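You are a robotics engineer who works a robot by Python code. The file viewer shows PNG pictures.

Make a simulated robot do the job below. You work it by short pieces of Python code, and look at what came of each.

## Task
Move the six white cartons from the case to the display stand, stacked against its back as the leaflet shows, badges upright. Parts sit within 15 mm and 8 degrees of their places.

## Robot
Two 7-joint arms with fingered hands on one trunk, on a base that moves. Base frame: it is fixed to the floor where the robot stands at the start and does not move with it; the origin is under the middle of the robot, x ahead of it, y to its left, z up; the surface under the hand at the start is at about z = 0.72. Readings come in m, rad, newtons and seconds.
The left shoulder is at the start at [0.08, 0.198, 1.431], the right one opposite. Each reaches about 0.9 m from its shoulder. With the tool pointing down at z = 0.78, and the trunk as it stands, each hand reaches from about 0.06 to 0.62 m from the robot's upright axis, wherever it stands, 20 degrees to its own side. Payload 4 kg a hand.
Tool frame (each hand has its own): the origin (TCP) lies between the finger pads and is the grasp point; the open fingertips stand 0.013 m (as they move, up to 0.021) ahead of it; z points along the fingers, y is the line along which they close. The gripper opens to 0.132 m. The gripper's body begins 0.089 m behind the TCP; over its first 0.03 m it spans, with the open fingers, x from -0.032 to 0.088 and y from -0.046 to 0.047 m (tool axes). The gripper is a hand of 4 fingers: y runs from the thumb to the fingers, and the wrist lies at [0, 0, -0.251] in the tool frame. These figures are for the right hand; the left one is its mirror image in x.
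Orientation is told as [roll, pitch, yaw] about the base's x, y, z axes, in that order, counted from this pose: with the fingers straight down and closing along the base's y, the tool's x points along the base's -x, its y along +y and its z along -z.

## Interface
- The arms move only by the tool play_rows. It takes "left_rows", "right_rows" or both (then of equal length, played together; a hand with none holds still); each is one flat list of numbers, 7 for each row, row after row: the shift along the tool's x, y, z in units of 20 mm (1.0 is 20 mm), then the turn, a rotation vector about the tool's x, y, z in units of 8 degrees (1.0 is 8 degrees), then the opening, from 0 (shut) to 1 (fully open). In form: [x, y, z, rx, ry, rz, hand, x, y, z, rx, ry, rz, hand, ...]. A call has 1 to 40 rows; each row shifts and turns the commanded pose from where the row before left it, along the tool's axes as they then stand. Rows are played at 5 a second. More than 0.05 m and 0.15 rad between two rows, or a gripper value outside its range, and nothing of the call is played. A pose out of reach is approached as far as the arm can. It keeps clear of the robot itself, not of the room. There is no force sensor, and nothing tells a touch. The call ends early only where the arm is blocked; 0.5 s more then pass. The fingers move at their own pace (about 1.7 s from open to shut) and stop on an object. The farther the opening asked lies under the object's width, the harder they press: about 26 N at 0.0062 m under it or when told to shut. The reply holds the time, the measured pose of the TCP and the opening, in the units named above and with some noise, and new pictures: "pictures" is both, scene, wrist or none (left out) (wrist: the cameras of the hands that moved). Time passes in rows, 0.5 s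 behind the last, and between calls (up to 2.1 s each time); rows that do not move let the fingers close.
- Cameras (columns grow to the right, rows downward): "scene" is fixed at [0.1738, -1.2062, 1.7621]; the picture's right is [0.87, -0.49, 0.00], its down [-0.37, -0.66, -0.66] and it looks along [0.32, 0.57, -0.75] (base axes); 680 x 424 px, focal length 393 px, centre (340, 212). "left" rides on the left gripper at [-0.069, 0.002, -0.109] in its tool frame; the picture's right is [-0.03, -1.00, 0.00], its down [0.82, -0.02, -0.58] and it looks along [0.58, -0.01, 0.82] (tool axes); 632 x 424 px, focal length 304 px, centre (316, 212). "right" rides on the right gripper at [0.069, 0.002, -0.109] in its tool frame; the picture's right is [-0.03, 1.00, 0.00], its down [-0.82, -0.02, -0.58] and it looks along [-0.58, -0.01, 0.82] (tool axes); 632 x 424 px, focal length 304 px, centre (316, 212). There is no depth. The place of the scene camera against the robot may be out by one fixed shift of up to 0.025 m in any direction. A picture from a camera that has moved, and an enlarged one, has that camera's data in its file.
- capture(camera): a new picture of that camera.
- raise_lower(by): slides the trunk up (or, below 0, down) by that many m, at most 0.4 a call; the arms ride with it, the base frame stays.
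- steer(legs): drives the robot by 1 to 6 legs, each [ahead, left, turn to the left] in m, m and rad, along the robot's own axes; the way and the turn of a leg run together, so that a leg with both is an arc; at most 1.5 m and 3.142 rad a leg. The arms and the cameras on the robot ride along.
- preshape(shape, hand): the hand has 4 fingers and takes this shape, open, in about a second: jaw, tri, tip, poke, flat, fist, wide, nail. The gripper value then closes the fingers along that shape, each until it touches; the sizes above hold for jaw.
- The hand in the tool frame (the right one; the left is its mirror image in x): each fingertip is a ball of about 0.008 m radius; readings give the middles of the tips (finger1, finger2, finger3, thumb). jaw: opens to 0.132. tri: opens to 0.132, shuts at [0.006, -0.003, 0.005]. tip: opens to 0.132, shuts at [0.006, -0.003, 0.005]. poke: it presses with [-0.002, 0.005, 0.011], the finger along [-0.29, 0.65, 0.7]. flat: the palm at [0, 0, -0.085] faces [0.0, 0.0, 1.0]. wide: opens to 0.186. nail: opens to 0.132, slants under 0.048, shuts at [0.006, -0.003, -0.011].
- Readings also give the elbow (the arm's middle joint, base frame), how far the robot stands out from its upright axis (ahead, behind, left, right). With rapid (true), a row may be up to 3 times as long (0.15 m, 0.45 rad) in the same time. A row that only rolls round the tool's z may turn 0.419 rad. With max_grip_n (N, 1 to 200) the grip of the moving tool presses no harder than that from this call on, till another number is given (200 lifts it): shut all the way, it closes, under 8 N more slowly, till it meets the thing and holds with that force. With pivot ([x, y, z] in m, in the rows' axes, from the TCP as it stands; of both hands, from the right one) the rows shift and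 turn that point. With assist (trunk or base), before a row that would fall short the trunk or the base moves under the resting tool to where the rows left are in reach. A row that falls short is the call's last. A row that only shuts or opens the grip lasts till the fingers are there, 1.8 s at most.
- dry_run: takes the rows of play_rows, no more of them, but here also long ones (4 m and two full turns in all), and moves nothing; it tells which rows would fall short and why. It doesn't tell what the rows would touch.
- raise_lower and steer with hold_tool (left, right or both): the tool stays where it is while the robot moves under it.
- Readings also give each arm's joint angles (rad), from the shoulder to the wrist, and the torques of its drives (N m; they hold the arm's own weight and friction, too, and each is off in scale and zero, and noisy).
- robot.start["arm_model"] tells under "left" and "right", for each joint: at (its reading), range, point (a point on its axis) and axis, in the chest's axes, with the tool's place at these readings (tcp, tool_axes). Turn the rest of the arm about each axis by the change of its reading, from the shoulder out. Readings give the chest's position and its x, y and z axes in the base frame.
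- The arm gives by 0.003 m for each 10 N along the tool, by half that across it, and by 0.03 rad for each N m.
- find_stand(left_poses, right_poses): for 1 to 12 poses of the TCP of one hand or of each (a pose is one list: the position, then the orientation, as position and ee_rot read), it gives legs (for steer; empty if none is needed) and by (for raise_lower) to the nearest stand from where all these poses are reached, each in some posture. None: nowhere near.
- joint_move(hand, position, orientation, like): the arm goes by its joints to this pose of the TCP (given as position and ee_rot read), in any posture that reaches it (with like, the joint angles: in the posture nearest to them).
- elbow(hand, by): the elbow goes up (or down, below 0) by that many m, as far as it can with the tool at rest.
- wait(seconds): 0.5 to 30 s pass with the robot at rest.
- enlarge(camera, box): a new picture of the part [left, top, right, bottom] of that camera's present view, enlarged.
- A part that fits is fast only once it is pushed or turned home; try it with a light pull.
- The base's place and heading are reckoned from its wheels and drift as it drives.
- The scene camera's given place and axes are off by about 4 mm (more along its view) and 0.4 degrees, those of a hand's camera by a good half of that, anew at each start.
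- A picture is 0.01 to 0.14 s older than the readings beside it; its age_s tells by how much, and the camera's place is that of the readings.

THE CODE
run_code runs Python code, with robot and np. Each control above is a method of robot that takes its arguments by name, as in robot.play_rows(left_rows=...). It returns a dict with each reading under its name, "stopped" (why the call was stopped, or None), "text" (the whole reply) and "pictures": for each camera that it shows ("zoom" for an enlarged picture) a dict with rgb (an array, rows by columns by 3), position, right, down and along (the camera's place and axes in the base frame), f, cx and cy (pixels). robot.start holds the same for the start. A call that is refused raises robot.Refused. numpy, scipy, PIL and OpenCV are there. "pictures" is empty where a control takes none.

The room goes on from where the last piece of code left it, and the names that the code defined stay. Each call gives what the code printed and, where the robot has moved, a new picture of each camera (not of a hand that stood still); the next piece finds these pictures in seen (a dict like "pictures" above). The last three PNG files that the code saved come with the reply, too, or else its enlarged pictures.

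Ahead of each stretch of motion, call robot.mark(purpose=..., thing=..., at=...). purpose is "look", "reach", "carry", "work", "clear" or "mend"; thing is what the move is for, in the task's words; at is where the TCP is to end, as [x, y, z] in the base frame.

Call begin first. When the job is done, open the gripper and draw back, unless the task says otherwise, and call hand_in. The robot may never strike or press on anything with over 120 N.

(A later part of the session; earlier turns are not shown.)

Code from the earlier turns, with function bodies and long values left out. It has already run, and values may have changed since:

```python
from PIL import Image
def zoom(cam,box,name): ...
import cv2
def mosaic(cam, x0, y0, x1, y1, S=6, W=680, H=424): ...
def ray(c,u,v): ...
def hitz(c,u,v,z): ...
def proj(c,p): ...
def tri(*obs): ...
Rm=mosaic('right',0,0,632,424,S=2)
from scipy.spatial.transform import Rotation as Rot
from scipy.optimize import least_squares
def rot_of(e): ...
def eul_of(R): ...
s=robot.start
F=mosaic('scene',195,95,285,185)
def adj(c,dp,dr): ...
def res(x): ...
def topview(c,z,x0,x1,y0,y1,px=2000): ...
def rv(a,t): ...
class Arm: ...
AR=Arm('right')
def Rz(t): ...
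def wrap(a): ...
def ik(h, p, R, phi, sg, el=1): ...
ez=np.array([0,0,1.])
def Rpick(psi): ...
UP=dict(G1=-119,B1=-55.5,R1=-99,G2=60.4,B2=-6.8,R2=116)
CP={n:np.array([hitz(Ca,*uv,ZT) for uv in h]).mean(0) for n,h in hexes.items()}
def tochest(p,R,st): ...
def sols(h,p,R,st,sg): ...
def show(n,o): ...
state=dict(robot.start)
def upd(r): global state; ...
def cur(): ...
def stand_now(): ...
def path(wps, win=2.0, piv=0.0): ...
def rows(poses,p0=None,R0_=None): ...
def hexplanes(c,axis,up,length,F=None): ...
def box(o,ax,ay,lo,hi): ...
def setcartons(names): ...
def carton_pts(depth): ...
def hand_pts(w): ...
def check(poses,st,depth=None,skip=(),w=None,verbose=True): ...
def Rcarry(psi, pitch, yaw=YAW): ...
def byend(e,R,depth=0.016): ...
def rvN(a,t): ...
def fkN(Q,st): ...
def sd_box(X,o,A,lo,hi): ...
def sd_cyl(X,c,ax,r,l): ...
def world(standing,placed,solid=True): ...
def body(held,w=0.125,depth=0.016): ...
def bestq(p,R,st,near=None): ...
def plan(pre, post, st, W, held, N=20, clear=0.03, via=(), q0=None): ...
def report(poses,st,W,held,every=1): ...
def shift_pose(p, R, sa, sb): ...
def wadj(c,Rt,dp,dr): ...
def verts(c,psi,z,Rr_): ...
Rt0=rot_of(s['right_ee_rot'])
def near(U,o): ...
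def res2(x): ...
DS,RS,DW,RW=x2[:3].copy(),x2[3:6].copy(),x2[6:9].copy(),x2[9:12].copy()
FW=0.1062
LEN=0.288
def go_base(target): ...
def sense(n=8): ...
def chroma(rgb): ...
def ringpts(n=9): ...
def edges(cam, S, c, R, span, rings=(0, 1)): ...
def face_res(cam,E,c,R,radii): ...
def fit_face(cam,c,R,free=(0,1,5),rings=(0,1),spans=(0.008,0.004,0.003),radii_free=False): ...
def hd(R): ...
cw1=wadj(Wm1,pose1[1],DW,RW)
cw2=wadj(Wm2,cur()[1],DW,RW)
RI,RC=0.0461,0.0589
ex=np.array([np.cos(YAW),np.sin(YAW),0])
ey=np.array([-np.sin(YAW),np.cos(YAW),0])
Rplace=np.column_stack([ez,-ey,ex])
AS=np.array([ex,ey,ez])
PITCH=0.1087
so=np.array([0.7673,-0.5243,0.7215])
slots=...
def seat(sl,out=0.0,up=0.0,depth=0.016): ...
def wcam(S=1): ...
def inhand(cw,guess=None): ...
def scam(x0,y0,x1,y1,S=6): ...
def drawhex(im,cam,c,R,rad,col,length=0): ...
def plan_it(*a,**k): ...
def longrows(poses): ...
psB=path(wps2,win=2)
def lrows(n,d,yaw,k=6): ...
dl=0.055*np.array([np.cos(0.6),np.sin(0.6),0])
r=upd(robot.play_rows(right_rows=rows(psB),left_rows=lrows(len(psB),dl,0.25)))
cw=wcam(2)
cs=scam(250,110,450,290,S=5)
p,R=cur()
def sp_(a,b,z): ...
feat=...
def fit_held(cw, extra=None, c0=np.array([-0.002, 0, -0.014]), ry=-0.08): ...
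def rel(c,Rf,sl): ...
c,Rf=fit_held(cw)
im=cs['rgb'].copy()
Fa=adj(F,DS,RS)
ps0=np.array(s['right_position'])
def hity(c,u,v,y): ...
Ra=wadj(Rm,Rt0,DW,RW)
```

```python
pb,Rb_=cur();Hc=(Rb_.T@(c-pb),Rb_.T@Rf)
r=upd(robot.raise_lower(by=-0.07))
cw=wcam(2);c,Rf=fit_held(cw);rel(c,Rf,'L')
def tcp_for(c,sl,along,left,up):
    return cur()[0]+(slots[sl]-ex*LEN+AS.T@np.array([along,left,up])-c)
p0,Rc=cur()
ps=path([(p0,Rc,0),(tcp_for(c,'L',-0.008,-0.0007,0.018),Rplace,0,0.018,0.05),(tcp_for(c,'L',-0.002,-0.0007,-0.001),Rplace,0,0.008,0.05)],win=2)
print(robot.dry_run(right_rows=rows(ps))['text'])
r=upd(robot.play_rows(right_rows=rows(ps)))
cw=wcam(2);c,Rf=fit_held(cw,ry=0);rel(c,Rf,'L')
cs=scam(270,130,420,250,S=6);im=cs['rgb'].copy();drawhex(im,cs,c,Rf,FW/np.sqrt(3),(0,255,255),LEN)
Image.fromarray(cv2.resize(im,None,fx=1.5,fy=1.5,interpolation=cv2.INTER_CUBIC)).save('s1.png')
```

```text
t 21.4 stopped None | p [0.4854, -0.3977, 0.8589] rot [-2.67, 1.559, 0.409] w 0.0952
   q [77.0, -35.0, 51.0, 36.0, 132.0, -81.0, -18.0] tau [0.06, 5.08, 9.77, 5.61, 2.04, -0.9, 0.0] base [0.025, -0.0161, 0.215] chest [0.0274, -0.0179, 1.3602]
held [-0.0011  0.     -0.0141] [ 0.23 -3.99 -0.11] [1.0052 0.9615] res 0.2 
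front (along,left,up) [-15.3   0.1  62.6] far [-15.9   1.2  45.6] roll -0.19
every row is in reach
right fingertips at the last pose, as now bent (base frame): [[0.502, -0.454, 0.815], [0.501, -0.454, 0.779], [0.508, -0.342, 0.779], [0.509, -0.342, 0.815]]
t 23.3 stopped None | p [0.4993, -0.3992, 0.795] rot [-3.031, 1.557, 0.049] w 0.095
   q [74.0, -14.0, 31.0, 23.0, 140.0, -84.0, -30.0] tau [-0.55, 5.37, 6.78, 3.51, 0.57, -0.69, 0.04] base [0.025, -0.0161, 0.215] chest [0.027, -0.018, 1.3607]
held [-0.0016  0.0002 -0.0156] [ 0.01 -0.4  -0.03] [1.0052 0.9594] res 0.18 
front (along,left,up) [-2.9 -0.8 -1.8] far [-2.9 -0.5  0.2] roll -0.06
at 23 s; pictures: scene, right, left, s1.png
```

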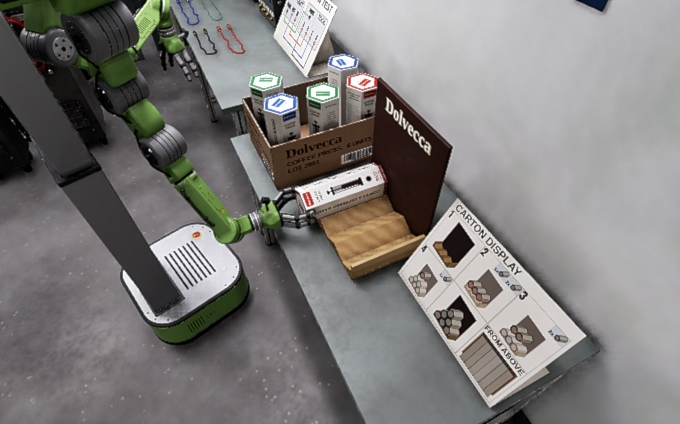

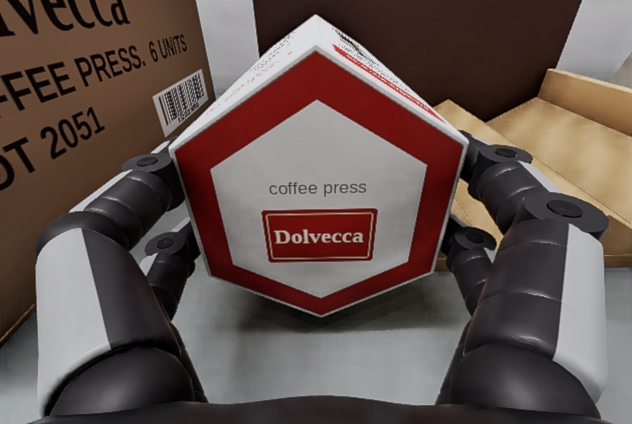

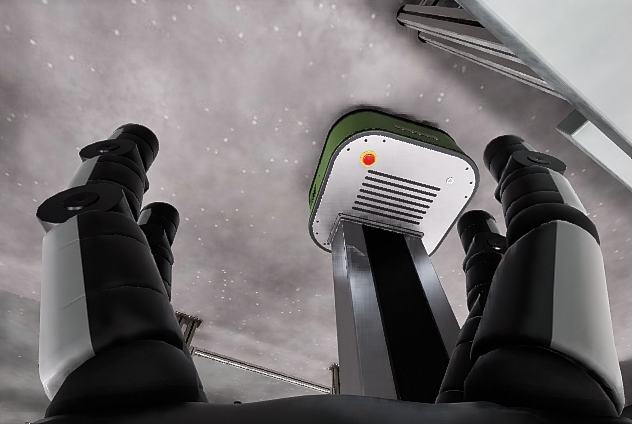

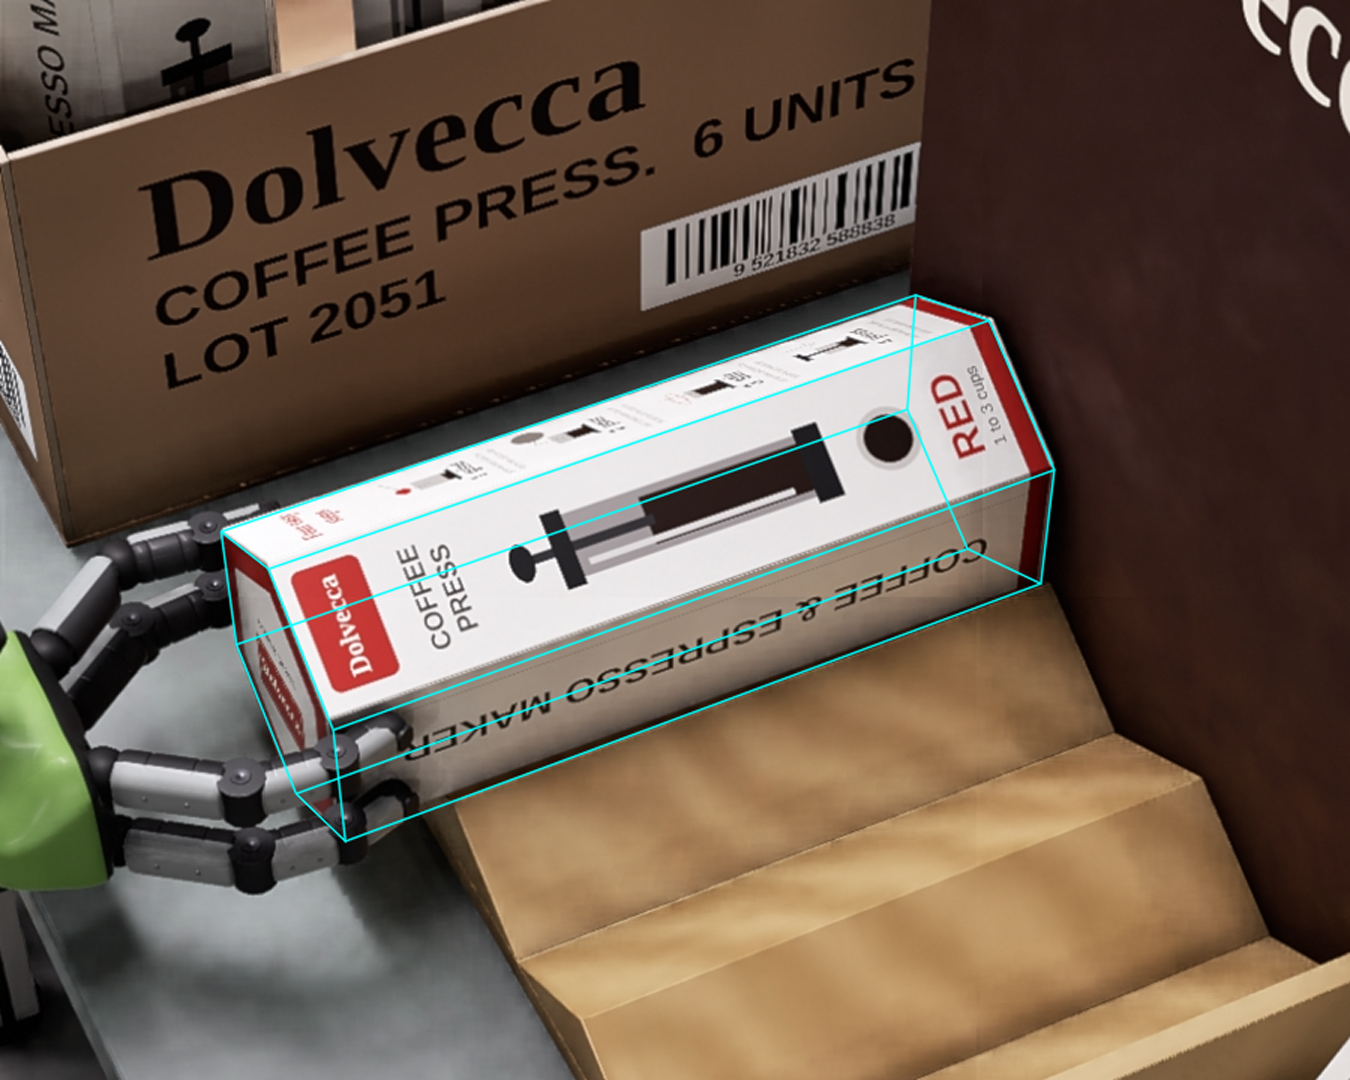

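```python
p0,Rc=cur();go=0.124/0.132
robot.mark(purpose='clear',thing='red carton',at=[float(v) for v in p0-0.045*ex])
pa=p0+0.0015*ex
ps=[(pa,Rc,0),(pa,Rc,go)]+path([(pa,Rc,go),(pa-0.047*ex+0.005*ez,Rc,1,0.025,0.1)],win=2)
r=upd(robot.play_rows(right_rows=rows(ps)))
cw=wcam(2);Image.fromarray(cw['rgb']).save('w1.png')
def fit_free(cw,sl,along=0):
    c,Rf,k,e,_=fit_face(cw,slots[sl]-ex*(LEN-along),Rplace,free=(0,1,2,5));print(sl,k,round(e,3),end=' ');rel(c,Rf,sl);return c,Rf
c,Rf=fit_free(cw,'L');c,Rf=fit_held(cw,c0=cur()[1].T@(c-cur()[0]),ry=0);rel(c,Rf,'L')
cs=scam(270,130,420,250,S=6);Image.fromarray(cv2.resize(cs['rgb'],None,fx=1.5,fy=1.5,interpolation=cv2.INTER_CUBIC)).save('s1.png')
```

```text
t 26.5 stopped None | p [0.4554, -0.3961, 0.8037] rot [-0.02, 1.569, 3.059] w 0.1319
   q [85.0, -23.0, 38.0, 28.0, 132.0, -91.0, -22.0] tau [-0.11, 2.82, 6.63, 3.39, 0.61, -0.25, 0.04] base [0.025, -0.0161, 0.215] chest [0.027, -0.0177, 1.3606]
L 108 0.22 front (along,left,up) [ 1.5 -2.2 -0.3] far [ 1.5 -2.2 -0.3] roll 0.8
held [-0.0081  0.0022  0.0311] [ 0.16  0.97 -0.66] [1.0049 0.9736] res 0.13 
front (along,left,up) [-0.2 -2.4  0.5] far [-0.2 -1.6  4.8] roll 0.65
at 26 s; pictures: scene, right, w1.png, s1.png
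```

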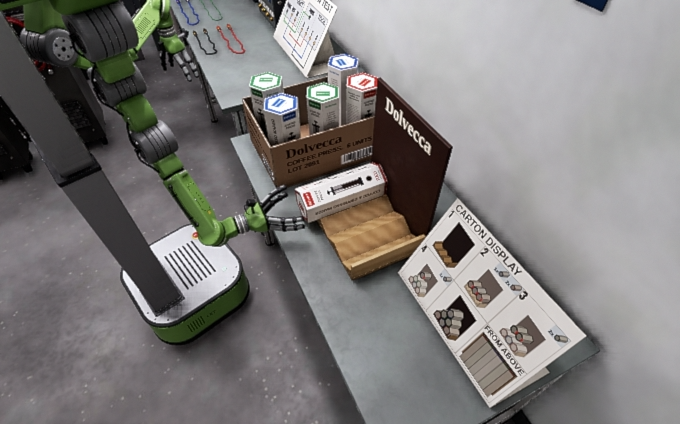

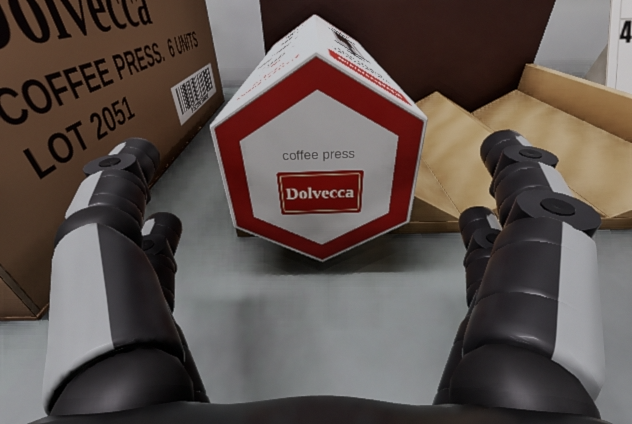

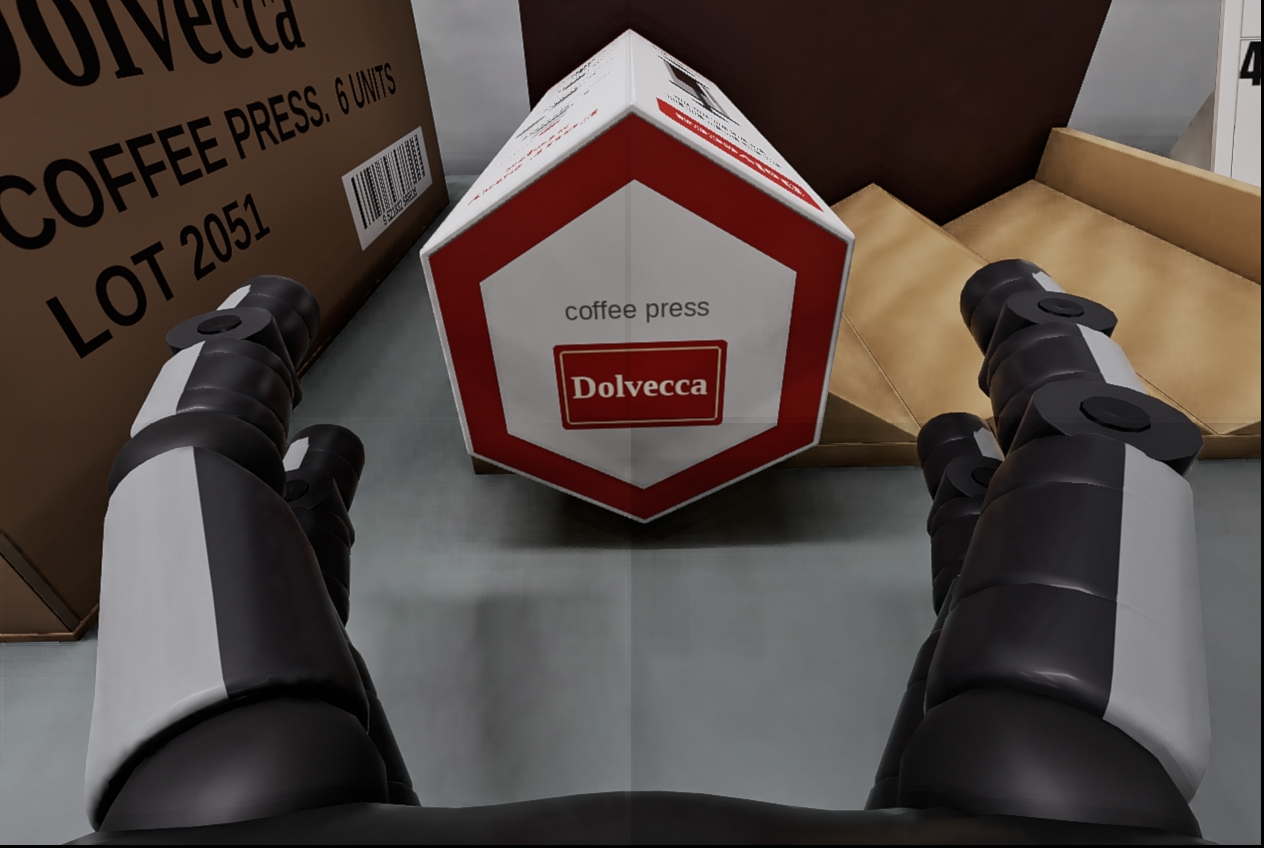

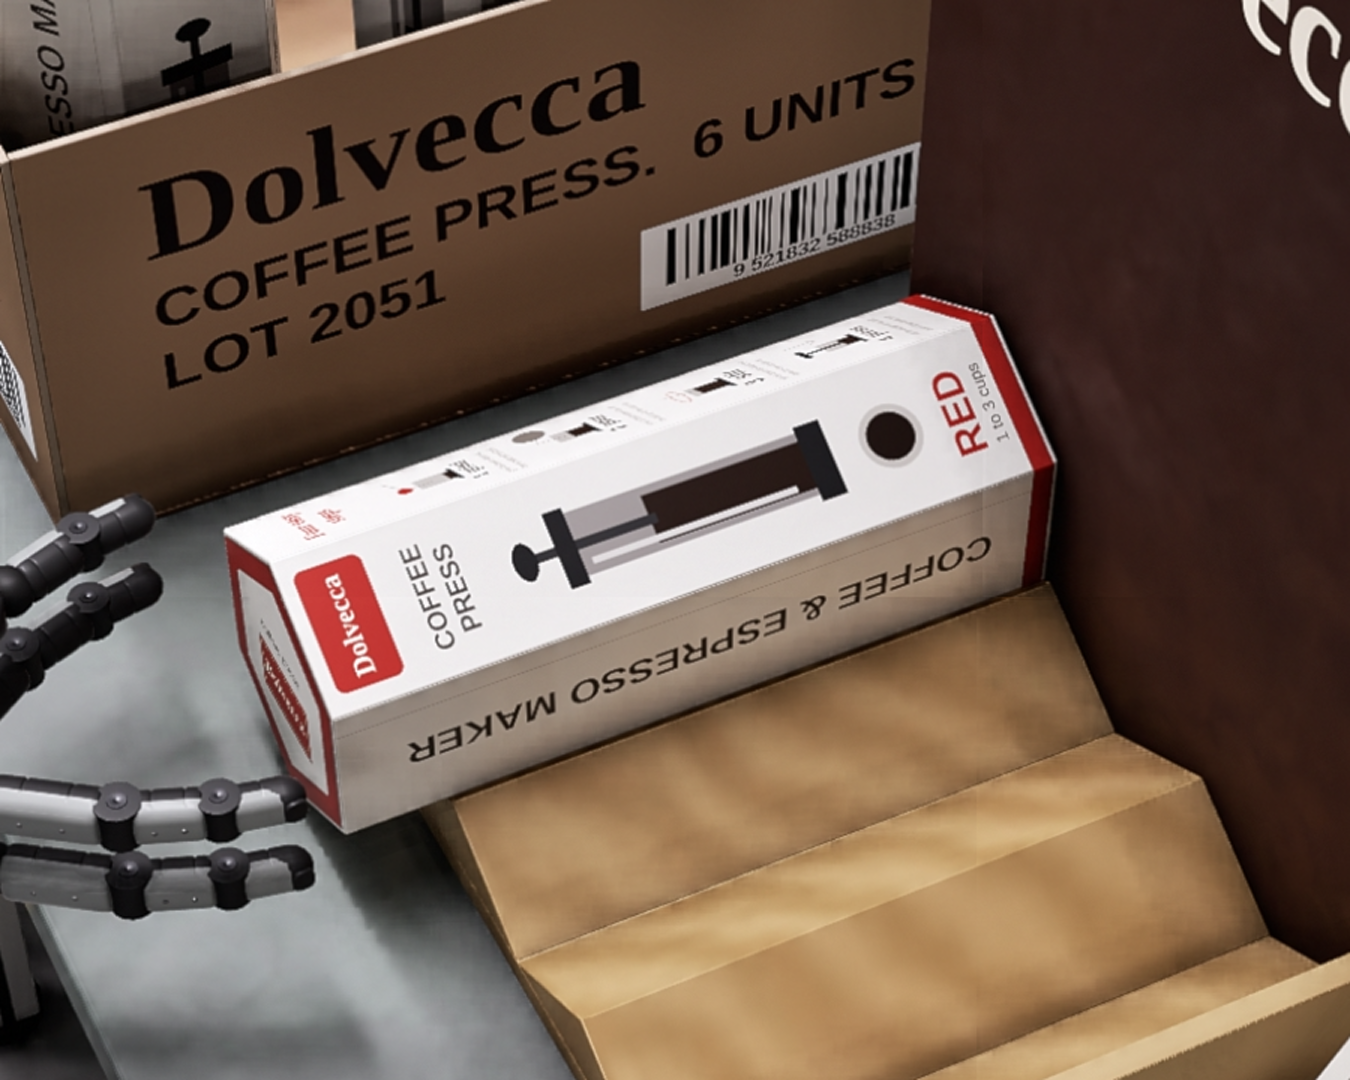

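```python
def fit_aniso(cam,c,R,free=(0,1,2,3,4,5)):
    S=cv2.GaussianBlur(chroma(cam['rgb']),(0,0),0.8);free=list(free);x=np.zeros(len(free)+1)
    def un(x):
        d=np.zeros(6);d[free]=x[:-1];return c+R@d[:3],R@Rot.from_rotvec(d[3:]).as_matrix()
    for span in (0.006,0.003,0.002):
        cc,Rf=un(x);E=edges(cam,S,cc,Rf*np.array([1,1+x[-1],1]),span)
        so_=least_squares(lambda x:face_res(cam,E,un(x)[0],un(x)[1]/np.array([1,1+x[-1],1]),(RI,RC))*1000,x,x_scale=0.01,loss='soft_l1',f_scale=0.3);x=so_.x
    return x,np.median(np.abs(so_.fun)),len(E)
print('before',fit_aniso(cw2,CP['R1'],Rpick(np.radians(UP['R1']))),fit_aniso(cw2,CP['R1'],Rpick(np.radians(UP['R1'])),(0,1,2,5)))
print('G2',fit_aniso(cw1,CP['G2'],Rpick(np.radians(UP['G2']))))
cw=wcam(2)
print('after',fit_aniso(cw,slots['L']-ex*LEN,Rplace),fit_aniso(cw,slots['L']-ex*LEN,Rplace,(0,1,2,5)))
def rect(cam,c,R,h=0.075,px=5000):
    a=np.arange(h,-h,-1/px);U,V=np.meshgrid(a,-a,indexing='ij');uv=proj(cam,c+U[...,None]*R[:,0]+V[...,None]*R[:,1]).astype(np.float32)-.5
    return cv2.remap(cam['rgb'],uv[...,0],uv[...,1],cv2.INTER_CUBIC)
c0,R0_,*_=fit_face(cw2,CP['R1'],Rpick(np.radians(UP['R1'])));c1,R1_=fit_free(cw,'L')
Image.fromarray(np.hstack([rect(cw2,c0,R0_),rect(cw,c1,R1_)])).save('w1.png')
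```

```text
before (array([-0.0001,  0.0006, -0.0009, -0.0033,  0.0114, -0.002 , -0.004 ]), np.float64(0.10386898531799388), 108) (array([-0.0002,  0.0007, -0.0002, -0.0015, -0.0003]), np.float64(0.10222875601252276), 108)
G2 (array([-0.    , -0.0001, -0.0005, -0.0006, -0.0092,  0.0007, -0.0039]), np.float64(0.04042964525899709), 94)
after (array([ 0.0009,  0.0024, -0.0008,  0.0027,  0.0143, -0.0113, -0.0307]), np.float64(0.07312512761251805), 108) (array([ 0.0004,  0.0023,  0.0003, -0.012 , -0.0227]), np.float64(0.0788670116116906), 108)
L 108 0.226 front (along,left,up) [ 1.5 -2.2 -0.3] far [ 1.5 -2.2 -0.3] roll 0.8
at 26 s; pictures: w1.png
```

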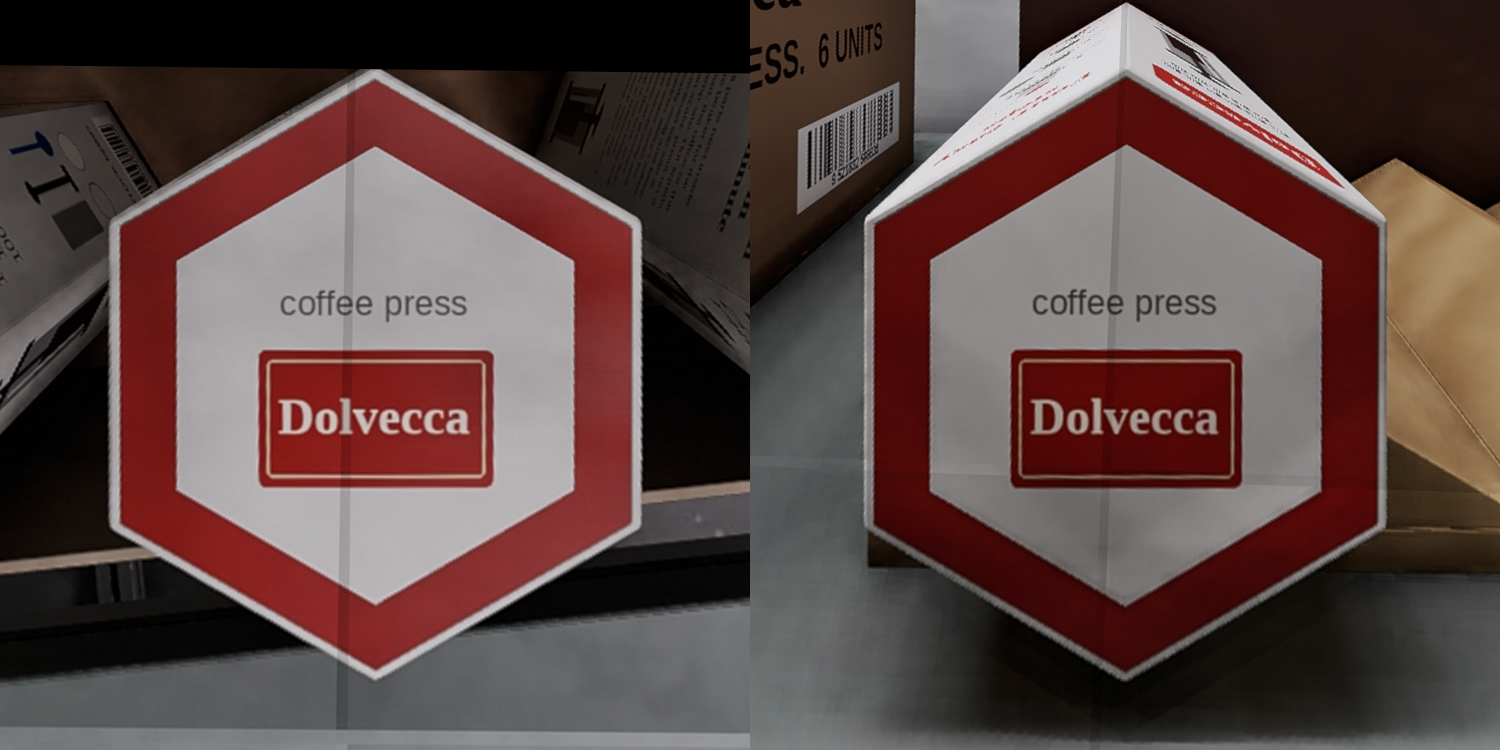

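```python
ref0=scam(285,170,345,230);t_ref0=state['time']
for tq,qq in (([2.0,-0.85,0],[77,-35,52,35.5,131.5,-80.5,-18]),([0.61,-0.25,0.04],[85,-23,38,28,132,-91,-22])):
    _,_,Pj,Aj=AR.fk(np.radians(qq));Aw=Aj[4:]@Rz(0.215).T;print(Aw@ey,np.linalg.lstsq((Aw@ey)[:,None],tq,rcond=None)[0])
Qs=(0.137,-0.014,0.215,1.43)
st=(*stand_now()[:3],1.43);W=world(['G1','B1','G2','B2','R2'],['L'])
hov=shift_pose(CP['R2']+0.075*ez,Rpick(np.radians(UP['R2'])),st,Qs)
p0,Rc=cur();pu=p0+0.07*ez
mid,Q=plan([(pu,Rc)],[hov],st,W,False,N=14,clear=0.045)
ps=path([(pu,Rc,1)]+[(p,R,1,0.042,0.135) for p,R in mid+[hov]],win=2.5);report(ps,st,W,False)
```

```text
[-0.6944  0.2757  0.0077] [-2.9074]
[-0.6369  0.3278  0.0114] [-0.9157]
cost 0.904
0 [ 0.458 -0.395  0.877] end  tilt 90 clr 0.029 sL n=9 [84, -22, 37, 29, 132, -90, -22]
1 [ 0.466 -0.392  0.886] end  tilt 90 clr 0.032 sL n=9 [83, -22, 39, 29, 130, -92, -22]
2 [ 0.478 -0.386  0.901] end  tilt 89 clr 0.042 sL n=10 [82, -22, 41, 31, 127, -94, -21]
3 [ 0.492 -0.38   0.914] end  tilt 88 clr 0.048 sL n=10 [79, -21, 43, 32, 124, -96, -20]
4 [ 0.506 -0.374  0.926] end  tilt 86 clr 0.052 sL n=10 [77, -20, 45, 33, 120, -98, -19]
5 [ 0.521 -0.368  0.936] end  tilt 84 clr 0.055 sL n=11 [74, -18, 46, 34, 117, -100, -18]
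6 [ 0.536 -0.362  0.946] end  tilt 81 clr 0.057 case n=11 [71, -15, 47, 34, 114, -102, -16]
7 [ 0.552 -0.355  0.956] end  tilt 77 clr 0.055 case n=11 [68, -12, 47, 35, 110, -104, -15]
8 [ 0.568 -0.348  0.965] end  tilt 73 clr 0.054 case n=12 [65, -9, 47, 36, 107, -106, -13]
9 [ 0.585 -0.339  0.975] end  tilt 69 clr 0.054 case n=12 [61, -5, 48, 36, 103, -108, -11]
10 [ 0.602 -0.33   0.985] end  tilt 64 clr 0.056 case n=12 [57, -2, 48, 36, 100, -110, -9]
11 [ 0.619 -0.319  0.996] end  tilt 59 clr 0.059 case n=12 [53, 2, 48, 36, 96, -112, -6]
12 [ 0.635 -0.308  1.007] end  tilt 53 clr 0.063 B1 n=12 [49, 6, 47, 36, 91, -115, -2]
13 [ 0.651 -0.295  1.019] end  tilt 47 clr 0.061 G2 n=11 [45, 10, 51, 31, 86, -116, -1]
14 [ 0.666 -0.281  1.031] end  tilt 41 clr 0.052 G2 n=11 [40, 14, 49, 32, 82, -120, 4]
15 [ 0.68  -0.266  1.043] end  tilt 34 clr 0.050 G2 n=10 [35, 19, 46, 35, 78, -124, 9]
16 [ 0.693 -0.249  1.055] end  tilt 27 clr 0.051 G2 n=11 [30, 24, 45, 33, 73, -127, 12]
17 [ 0.705 -0.231  1.066] end  tilt 20 clr 0.044 G2 n=10 [25, 29, 43, 33, 67, -129, 16]
18 [ 0.717 -0.21   1.076] end  tilt 13 clr 0.043 G2 n=9 [20, 33, 42, 29, 60, -130, 18]
19 [ 0.727 -0.188  1.083] end  tilt 6 clr 0.049 G2 n=9 [14, 38, 38, 27, 53, -130, 20]
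20 [ 0.733 -0.174  1.088] end  tilt 1 clr 0.055 G2 n=9 [11, 42, 34, 28, 49, -131, 23]
21 [ 0.735 -0.169  1.089] end  tilt 0 clr 0.058 G2 n=8 [10, 43, 32, 28, 48, -131, 23]
at 26 s; pictures: 227_zoom.png
```

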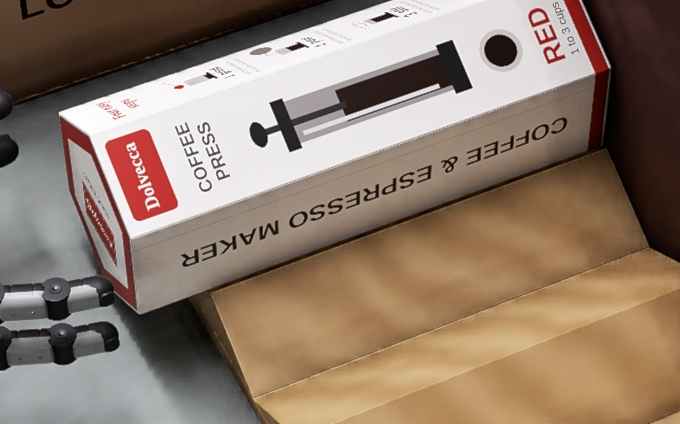

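```python
def play(ps,extra=(),**k):
    rr=rows(ps)+list(extra);d=robot.dry_run(right_rows=rr)['text']
    if not d.startswith('every row is in reach'): raise RuntimeError(d)
    r=upd(robot.play_rows(right_rows=rr,**k))
    if r['stopped']: raise RuntimeError(r['stopped'])
    return r
robot.mark(purpose='reach',thing='red carton',at=[float(v) for v in CP['R2']+0.075*ez])
r=upd(robot.raise_lower(by=0.07))
r=play(ps)
r=go_base(Qs)
cw=wcam(2);Image.fromarray(cw['rgb']).save('w1.png')
for n in ['R2','B2','G2']:
    try:
        c,Rf,k,e,_=fit_face(cw,CP[n],Rpick(np.radians(UP[n])));print(n,c-CP[n],round(hd(Rf)-UP[n],2),k,round(e,3))
    except Exception as ee: print(n,'not seen')
ref1=scam(285,170,345,230)
Image.fromarray(cv2.resize(np.hstack([ref0['rgb'],ref1['rgb']]),None,fx=2,fy=2,interpolation=cv2.INTER_CUBIC)).save('s1.png')
```

```text
t 27.9 stopped None | p [0.4552, -0.395, 0.8729] rot [-0.242, 1.567, 2.838] w 0.1319
   q [85.0, -24.0, 41.0, 26.0, 132.0, -91.0, -23.0] tau [0.0, 2.83, 6.87, 3.35, 0.61, -0.32, 0.06] base [0.025, -0.0161, 0.215] chest [0.0269, -0.0176, 1.4263]
t 32.7 stopped None | p [0.7335, -0.1683, 1.0902] rot [0.001, 0.0, -1.103] w 0.1319
   q [10.0, 40.0, 45.0, 16.0, 44.0, -126.0, 20.0] tau [0.44, 18.3, 13.12, 5.47, 0.03, 0.11, -0.01] base [0.025, -0.0161, 0.215] chest [0.0288, -0.0167, 1.4276]
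t 34.6 stopped None | p [0.8473, -0.1669, 1.0899] rot [-0.001, 0.002, -1.103] w 0.1319
   q [10.0, 40.0, 45.0, 16.0, 45.0, -126.0, 20.0] tau [0.27, 18.21, 12.76, 5.71, 0.03, -0.03, 0.01] base [0.1373, -0.0135, 0.218] chest [0.1444, -0.0149, 1.4268]
R2 [-0.0005 -0.0029  0.    ] 0.09 108 0.093
B2 not seen
G2 [-0.0013 -0.0028  0.    ] 0.06 42 0.054
at 35 s; pictures: scene, right, left, w1.png, s1.png
```

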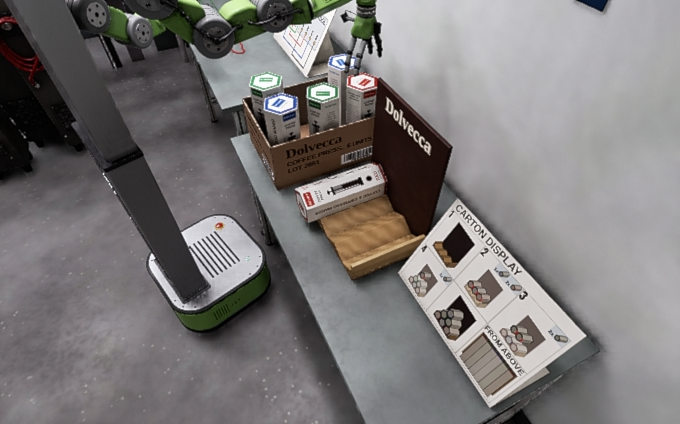

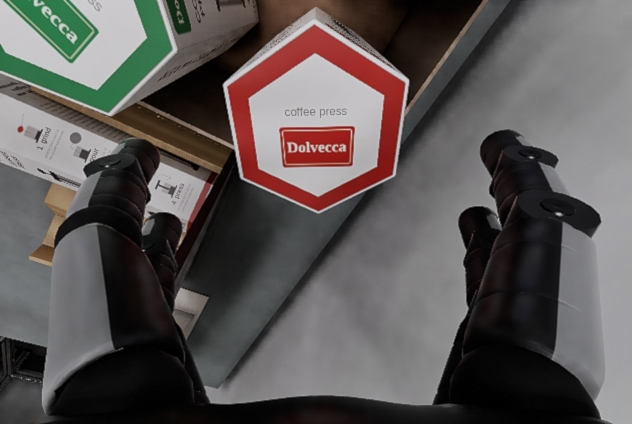

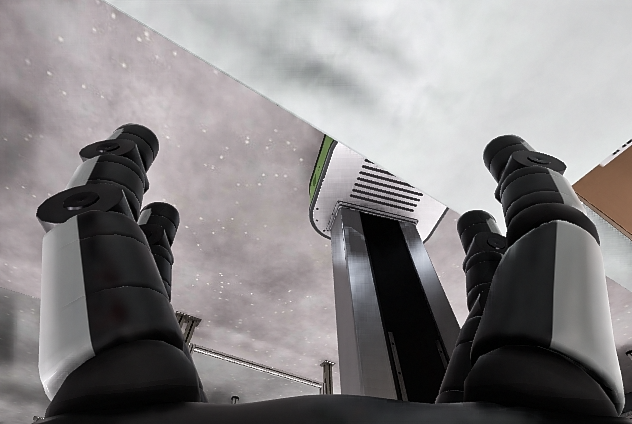

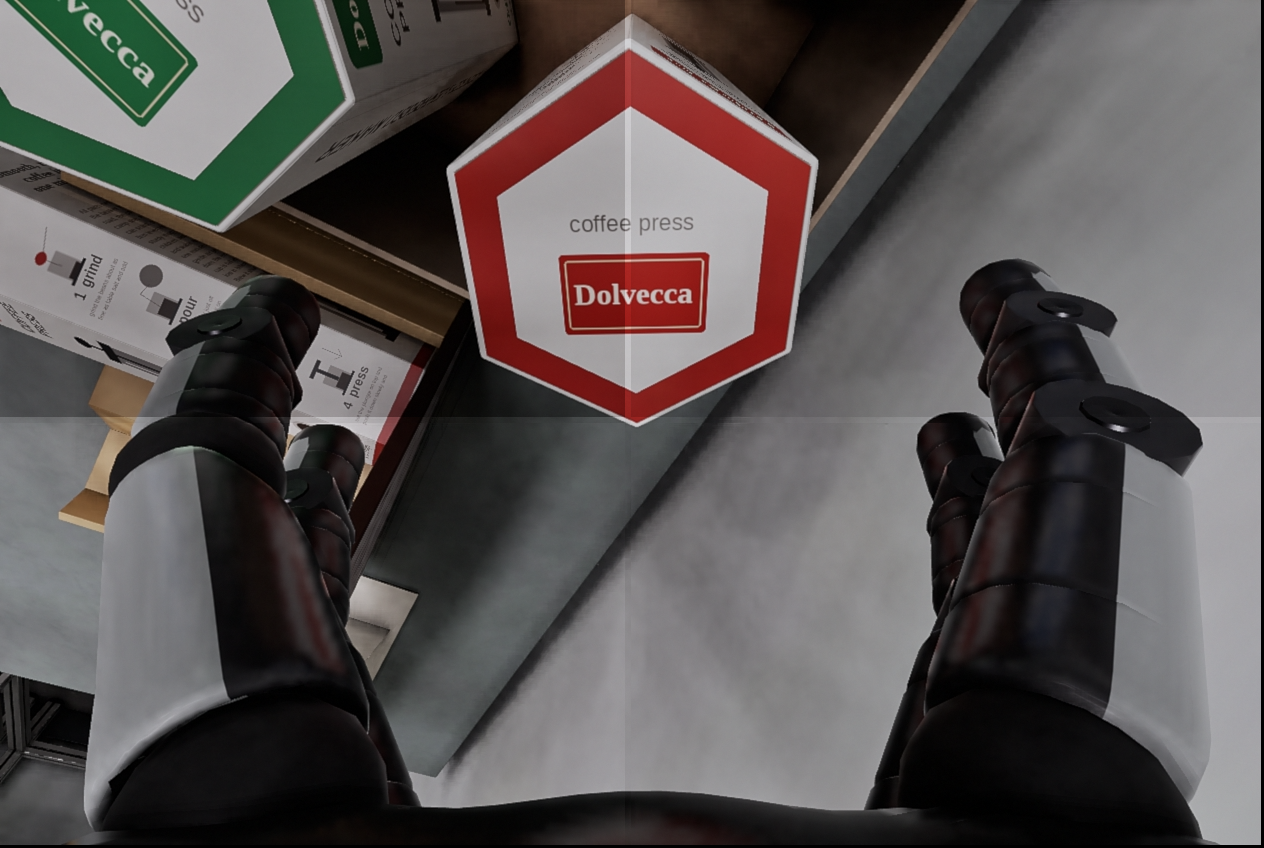

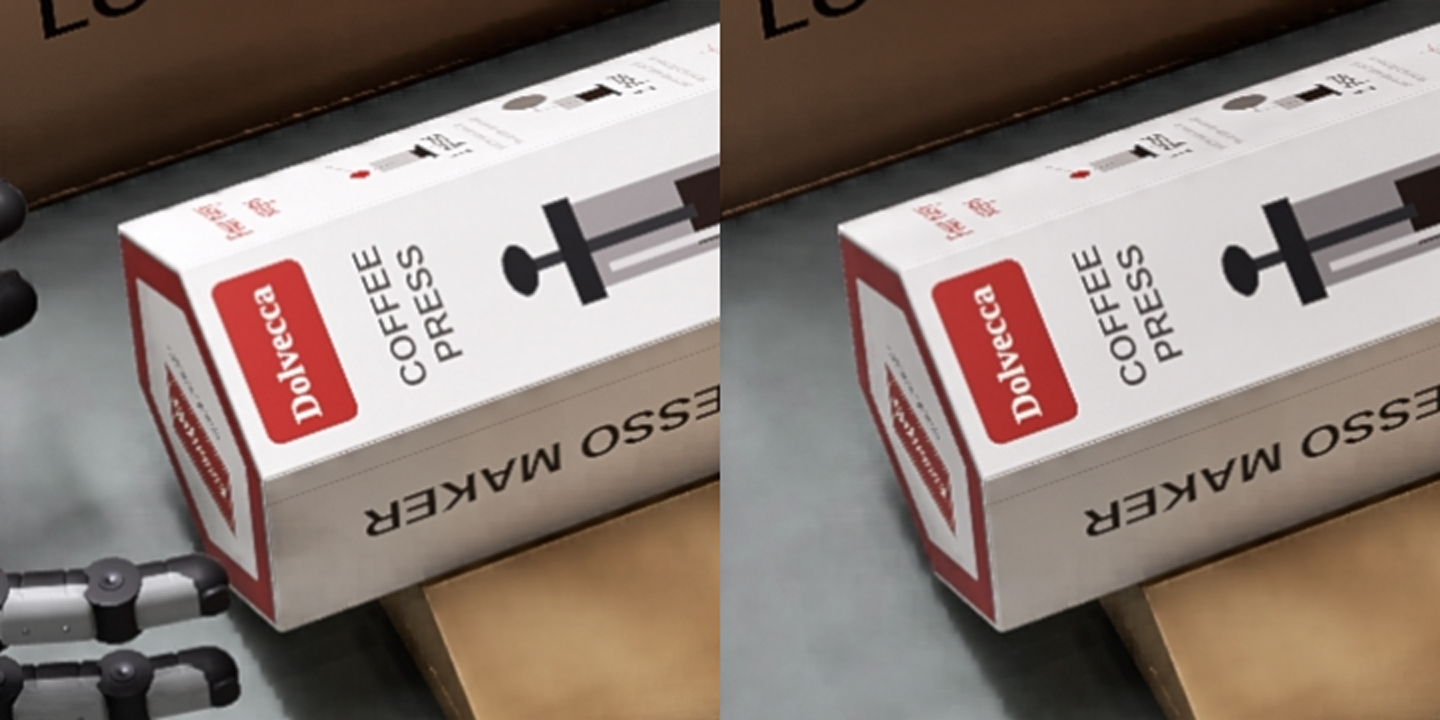

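```python
DEP=0.020
def descend(n,cw,force,flip=False,dep=None,op=0.119):
    dep=dep or DEP
    c,Rg,k,e,_=fit_face(cw,CP[n],Rpick(np.radians(UP[n])));g=c-dep*ez
    if flip: Rg=Rz(np.pi)@Rg
    p0,Rc=cur();go=op/0.132
    ps=path([(p0,Rc,state['right_gripper_width']/0.132),(g+0.048*ez,Rg,go,0.025,0.1),(g,Rg,go,0.018,0.1)],win=2)
    robot.mark(purpose='reach',thing={'R':'red','G':'green','B':'blue'}[n[0]]+' carton',at=[float(v) for v in g])
    r=play(ps,[0,0,0,0,0,0,0],max_grip_n=force);print(r['right_fingertips']);return c
print('before',fit_aniso(cw,CP['R2'],Rpick(np.radians(UP['R2'])),(0,1,2,5)))
cR2=descend('R2',cw,13)
cw=wcam(2);Image.fromarray(cw['rgb']).save('w1.png')
print('gripped',fit_aniso(cw,cR2,Rpick(np.radians(UP['R2'])),(0,1,2,5)))
```

```text
before (array([-0.0021, -0.0017, -0.0006, -0.0015, -0.    ]), np.float64(0.07141126960665684), 108)
t 38.5 stopped None | p [0.8448, -0.1708, 0.9948] rot [0.002, 0.002, -1.105] w 0.1003
   q [10.0, 40.0, 32.0, 20.0, 36.0, -111.0, 11.0] tau [0.66, 18.49, 13.56, 5.73, -0.15, -0.24, -0.05] base [0.137, -0.0136, 0.218] chest [0.1408, -0.0145, 1.426]
[[0.018, 0.0605, 0.0041], [-0.0179, 0.0598, 0.0056], [-0.0183, -0.0568, 0.0056], [0.0182, -0.0572, 0.006]]
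gripped (array([ 0.0005, -0.0004, -0.0009,  0.0031, -0.0085]), np.float64(0.14406918410829472), 108)
at 39 s; pictures: scene, right, w1.png
```

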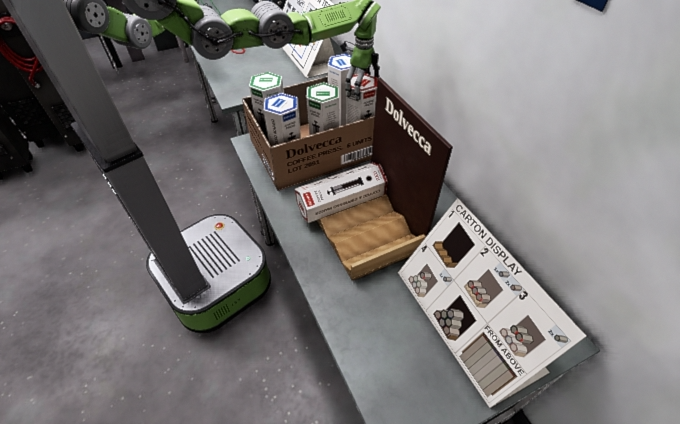

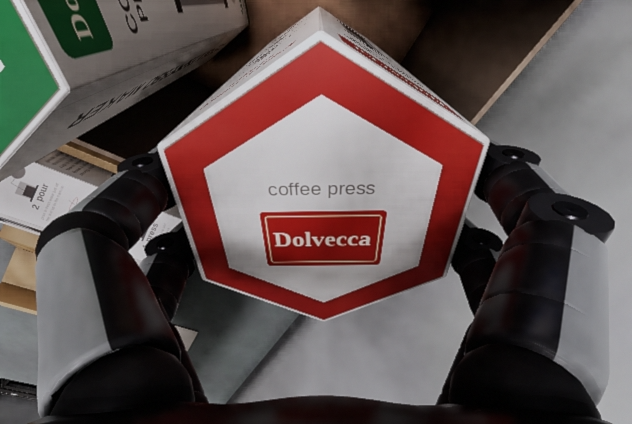

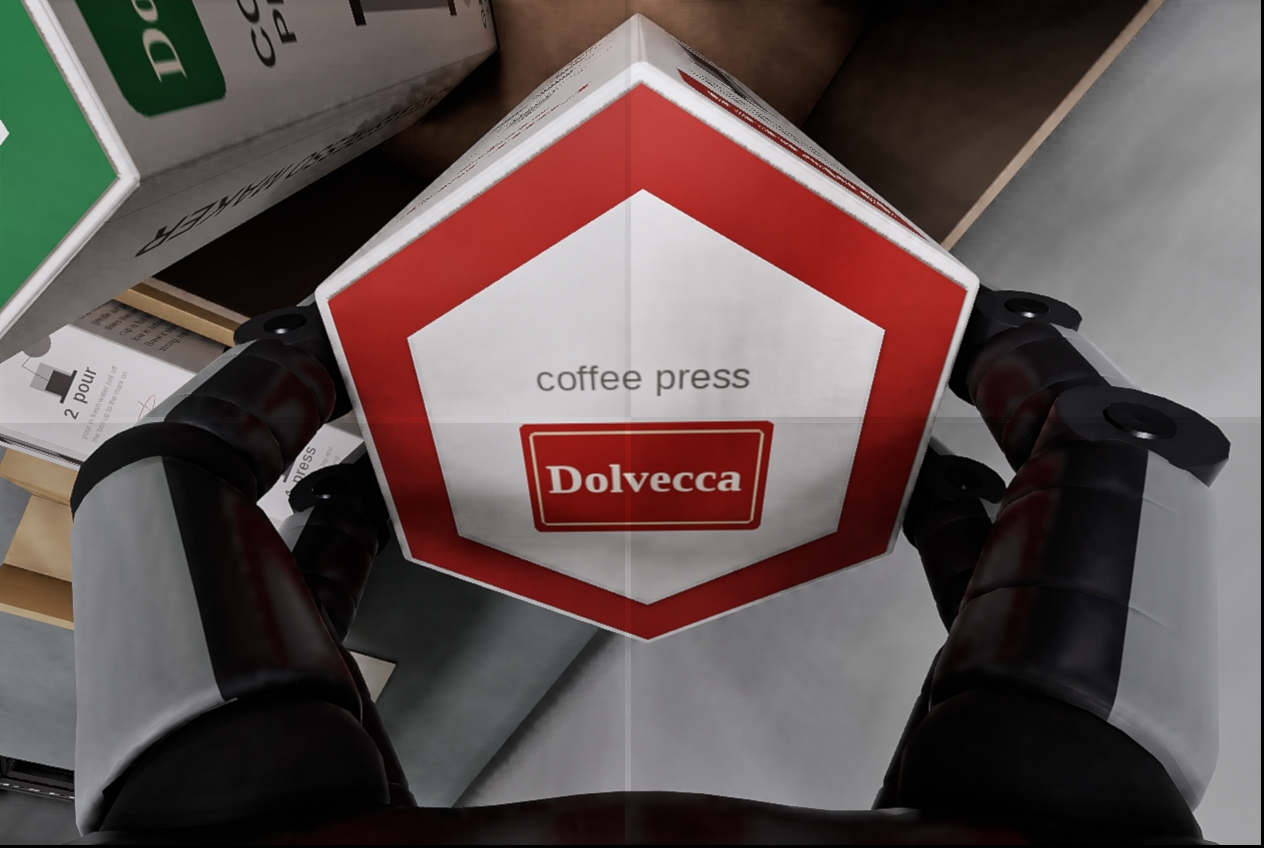

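```python
r=upd(robot.play_rows(right_rows=[0,0,0,0,0,0,0],max_grip_n=18));print(r['right_fingertips'])
cw=wcam(2)
print('gripped',fit_aniso(cw,cR2,Rpick(np.radians(UP['R2'])),(0,1,2,5)))
```

```text
t 39.1 stopped None | p [0.8448, -0.1709, 0.9948] rot [0.004, 0.001, -1.104] w 0.1
   q [10.0, 40.0, 32.0, 20.0, 36.0, -111.0, 11.0] tau [0.15, 18.7, 13.54, 5.64, -0.2, -0.19, 0.0] base [0.137, -0.0136, 0.218] chest [0.1408, -0.0146, 1.4261]
[[0.0174, 0.0583, 0.0057], [-0.0183, 0.0591, 0.0054], [-0.0182, -0.0561, 0.0046], [0.0178, -0.0562, 0.0059]]
gripped (array([ 0.0003, -0.0002, -0.0008,  0.0028, -0.0108]), np.float64(0.12486898700656002), 108)
at 39 s; pictures: scene, 266_zoom.png, 267_zoom.png, 268_zoom.png
```

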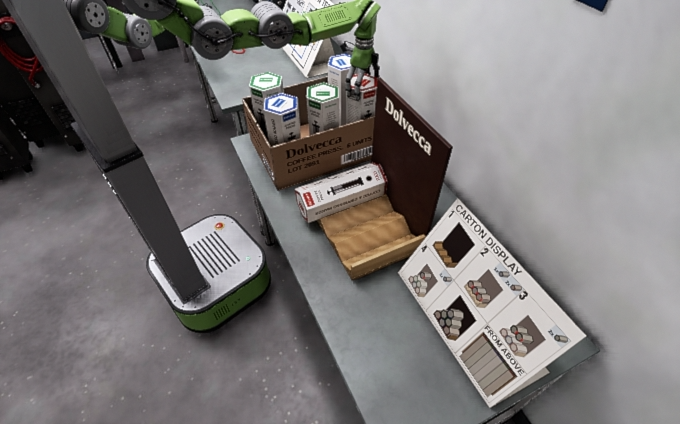

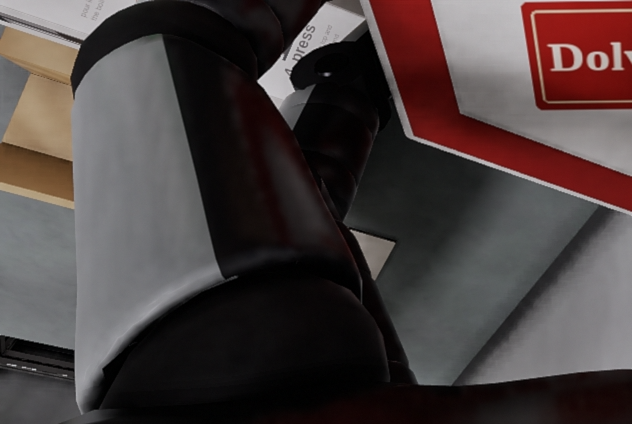

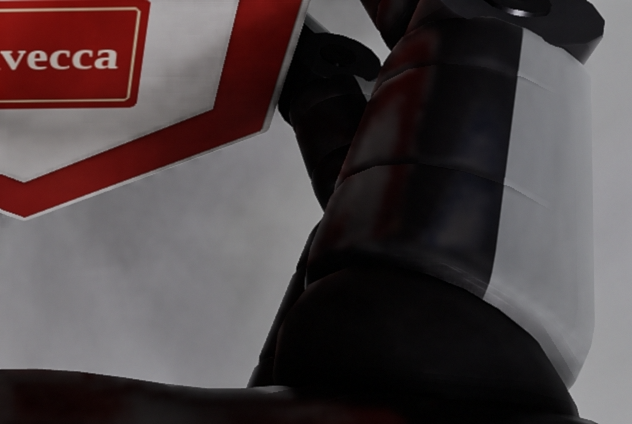

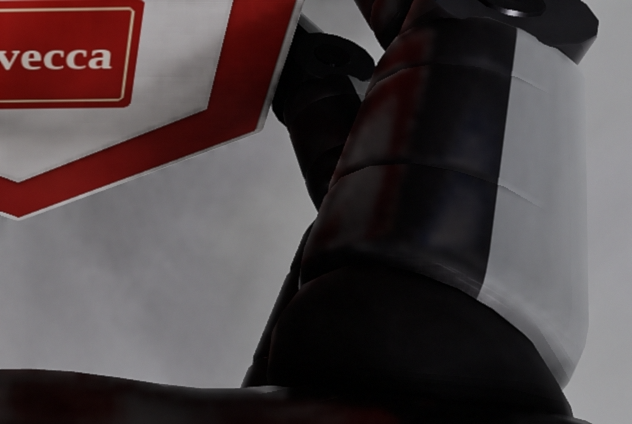

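```python
r=upd(robot.play_rows(right_rows=[0,0,0,0,0,0,0],max_grip_n=21));print(r['right_fingertips'])
cw=wcam(2);Image.fromarray(cw['rgb'][::2,::2]).save('w1.png')
print('gripped',fit_aniso(cw,cR2,Rpick(np.radians(UP['R2'])),(0,1,2,5)))
c,Rf=fit_held(cw,c0=np.array([0,0,-0.02]),ry=0)
```

```text
t 39.7 stopped None | p [0.8447, -0.1709, 0.9948] rot [0.002, 0.001, -1.104] w 0.0993
   q [10.0, 40.0, 32.0, 20.0, 36.0, -111.0, 11.0] tau [0.28, 18.79, 13.54, 5.81, -0.19, -0.18, -0.05] base [0.137, -0.0136, 0.218] chest [0.1408, -0.0146, 1.4261]
[[0.0174, 0.0583, 0.0057], [-0.0183, 0.0591, 0.0054], [-0.0182, -0.0561, 0.0046], [0.0178, -0.0562, 0.0059]]
gripped (array([ 0.0003, -0.0002, -0.0007,  0.003 , -0.0128]), np.float64(0.12519062723883798), 108)
held [ 0.0002  0.002  -0.0206] [-0.45  0.63  0.15] [1.0048 0.9822] res 0.18
at 40 s; pictures: scene, w1.png
```

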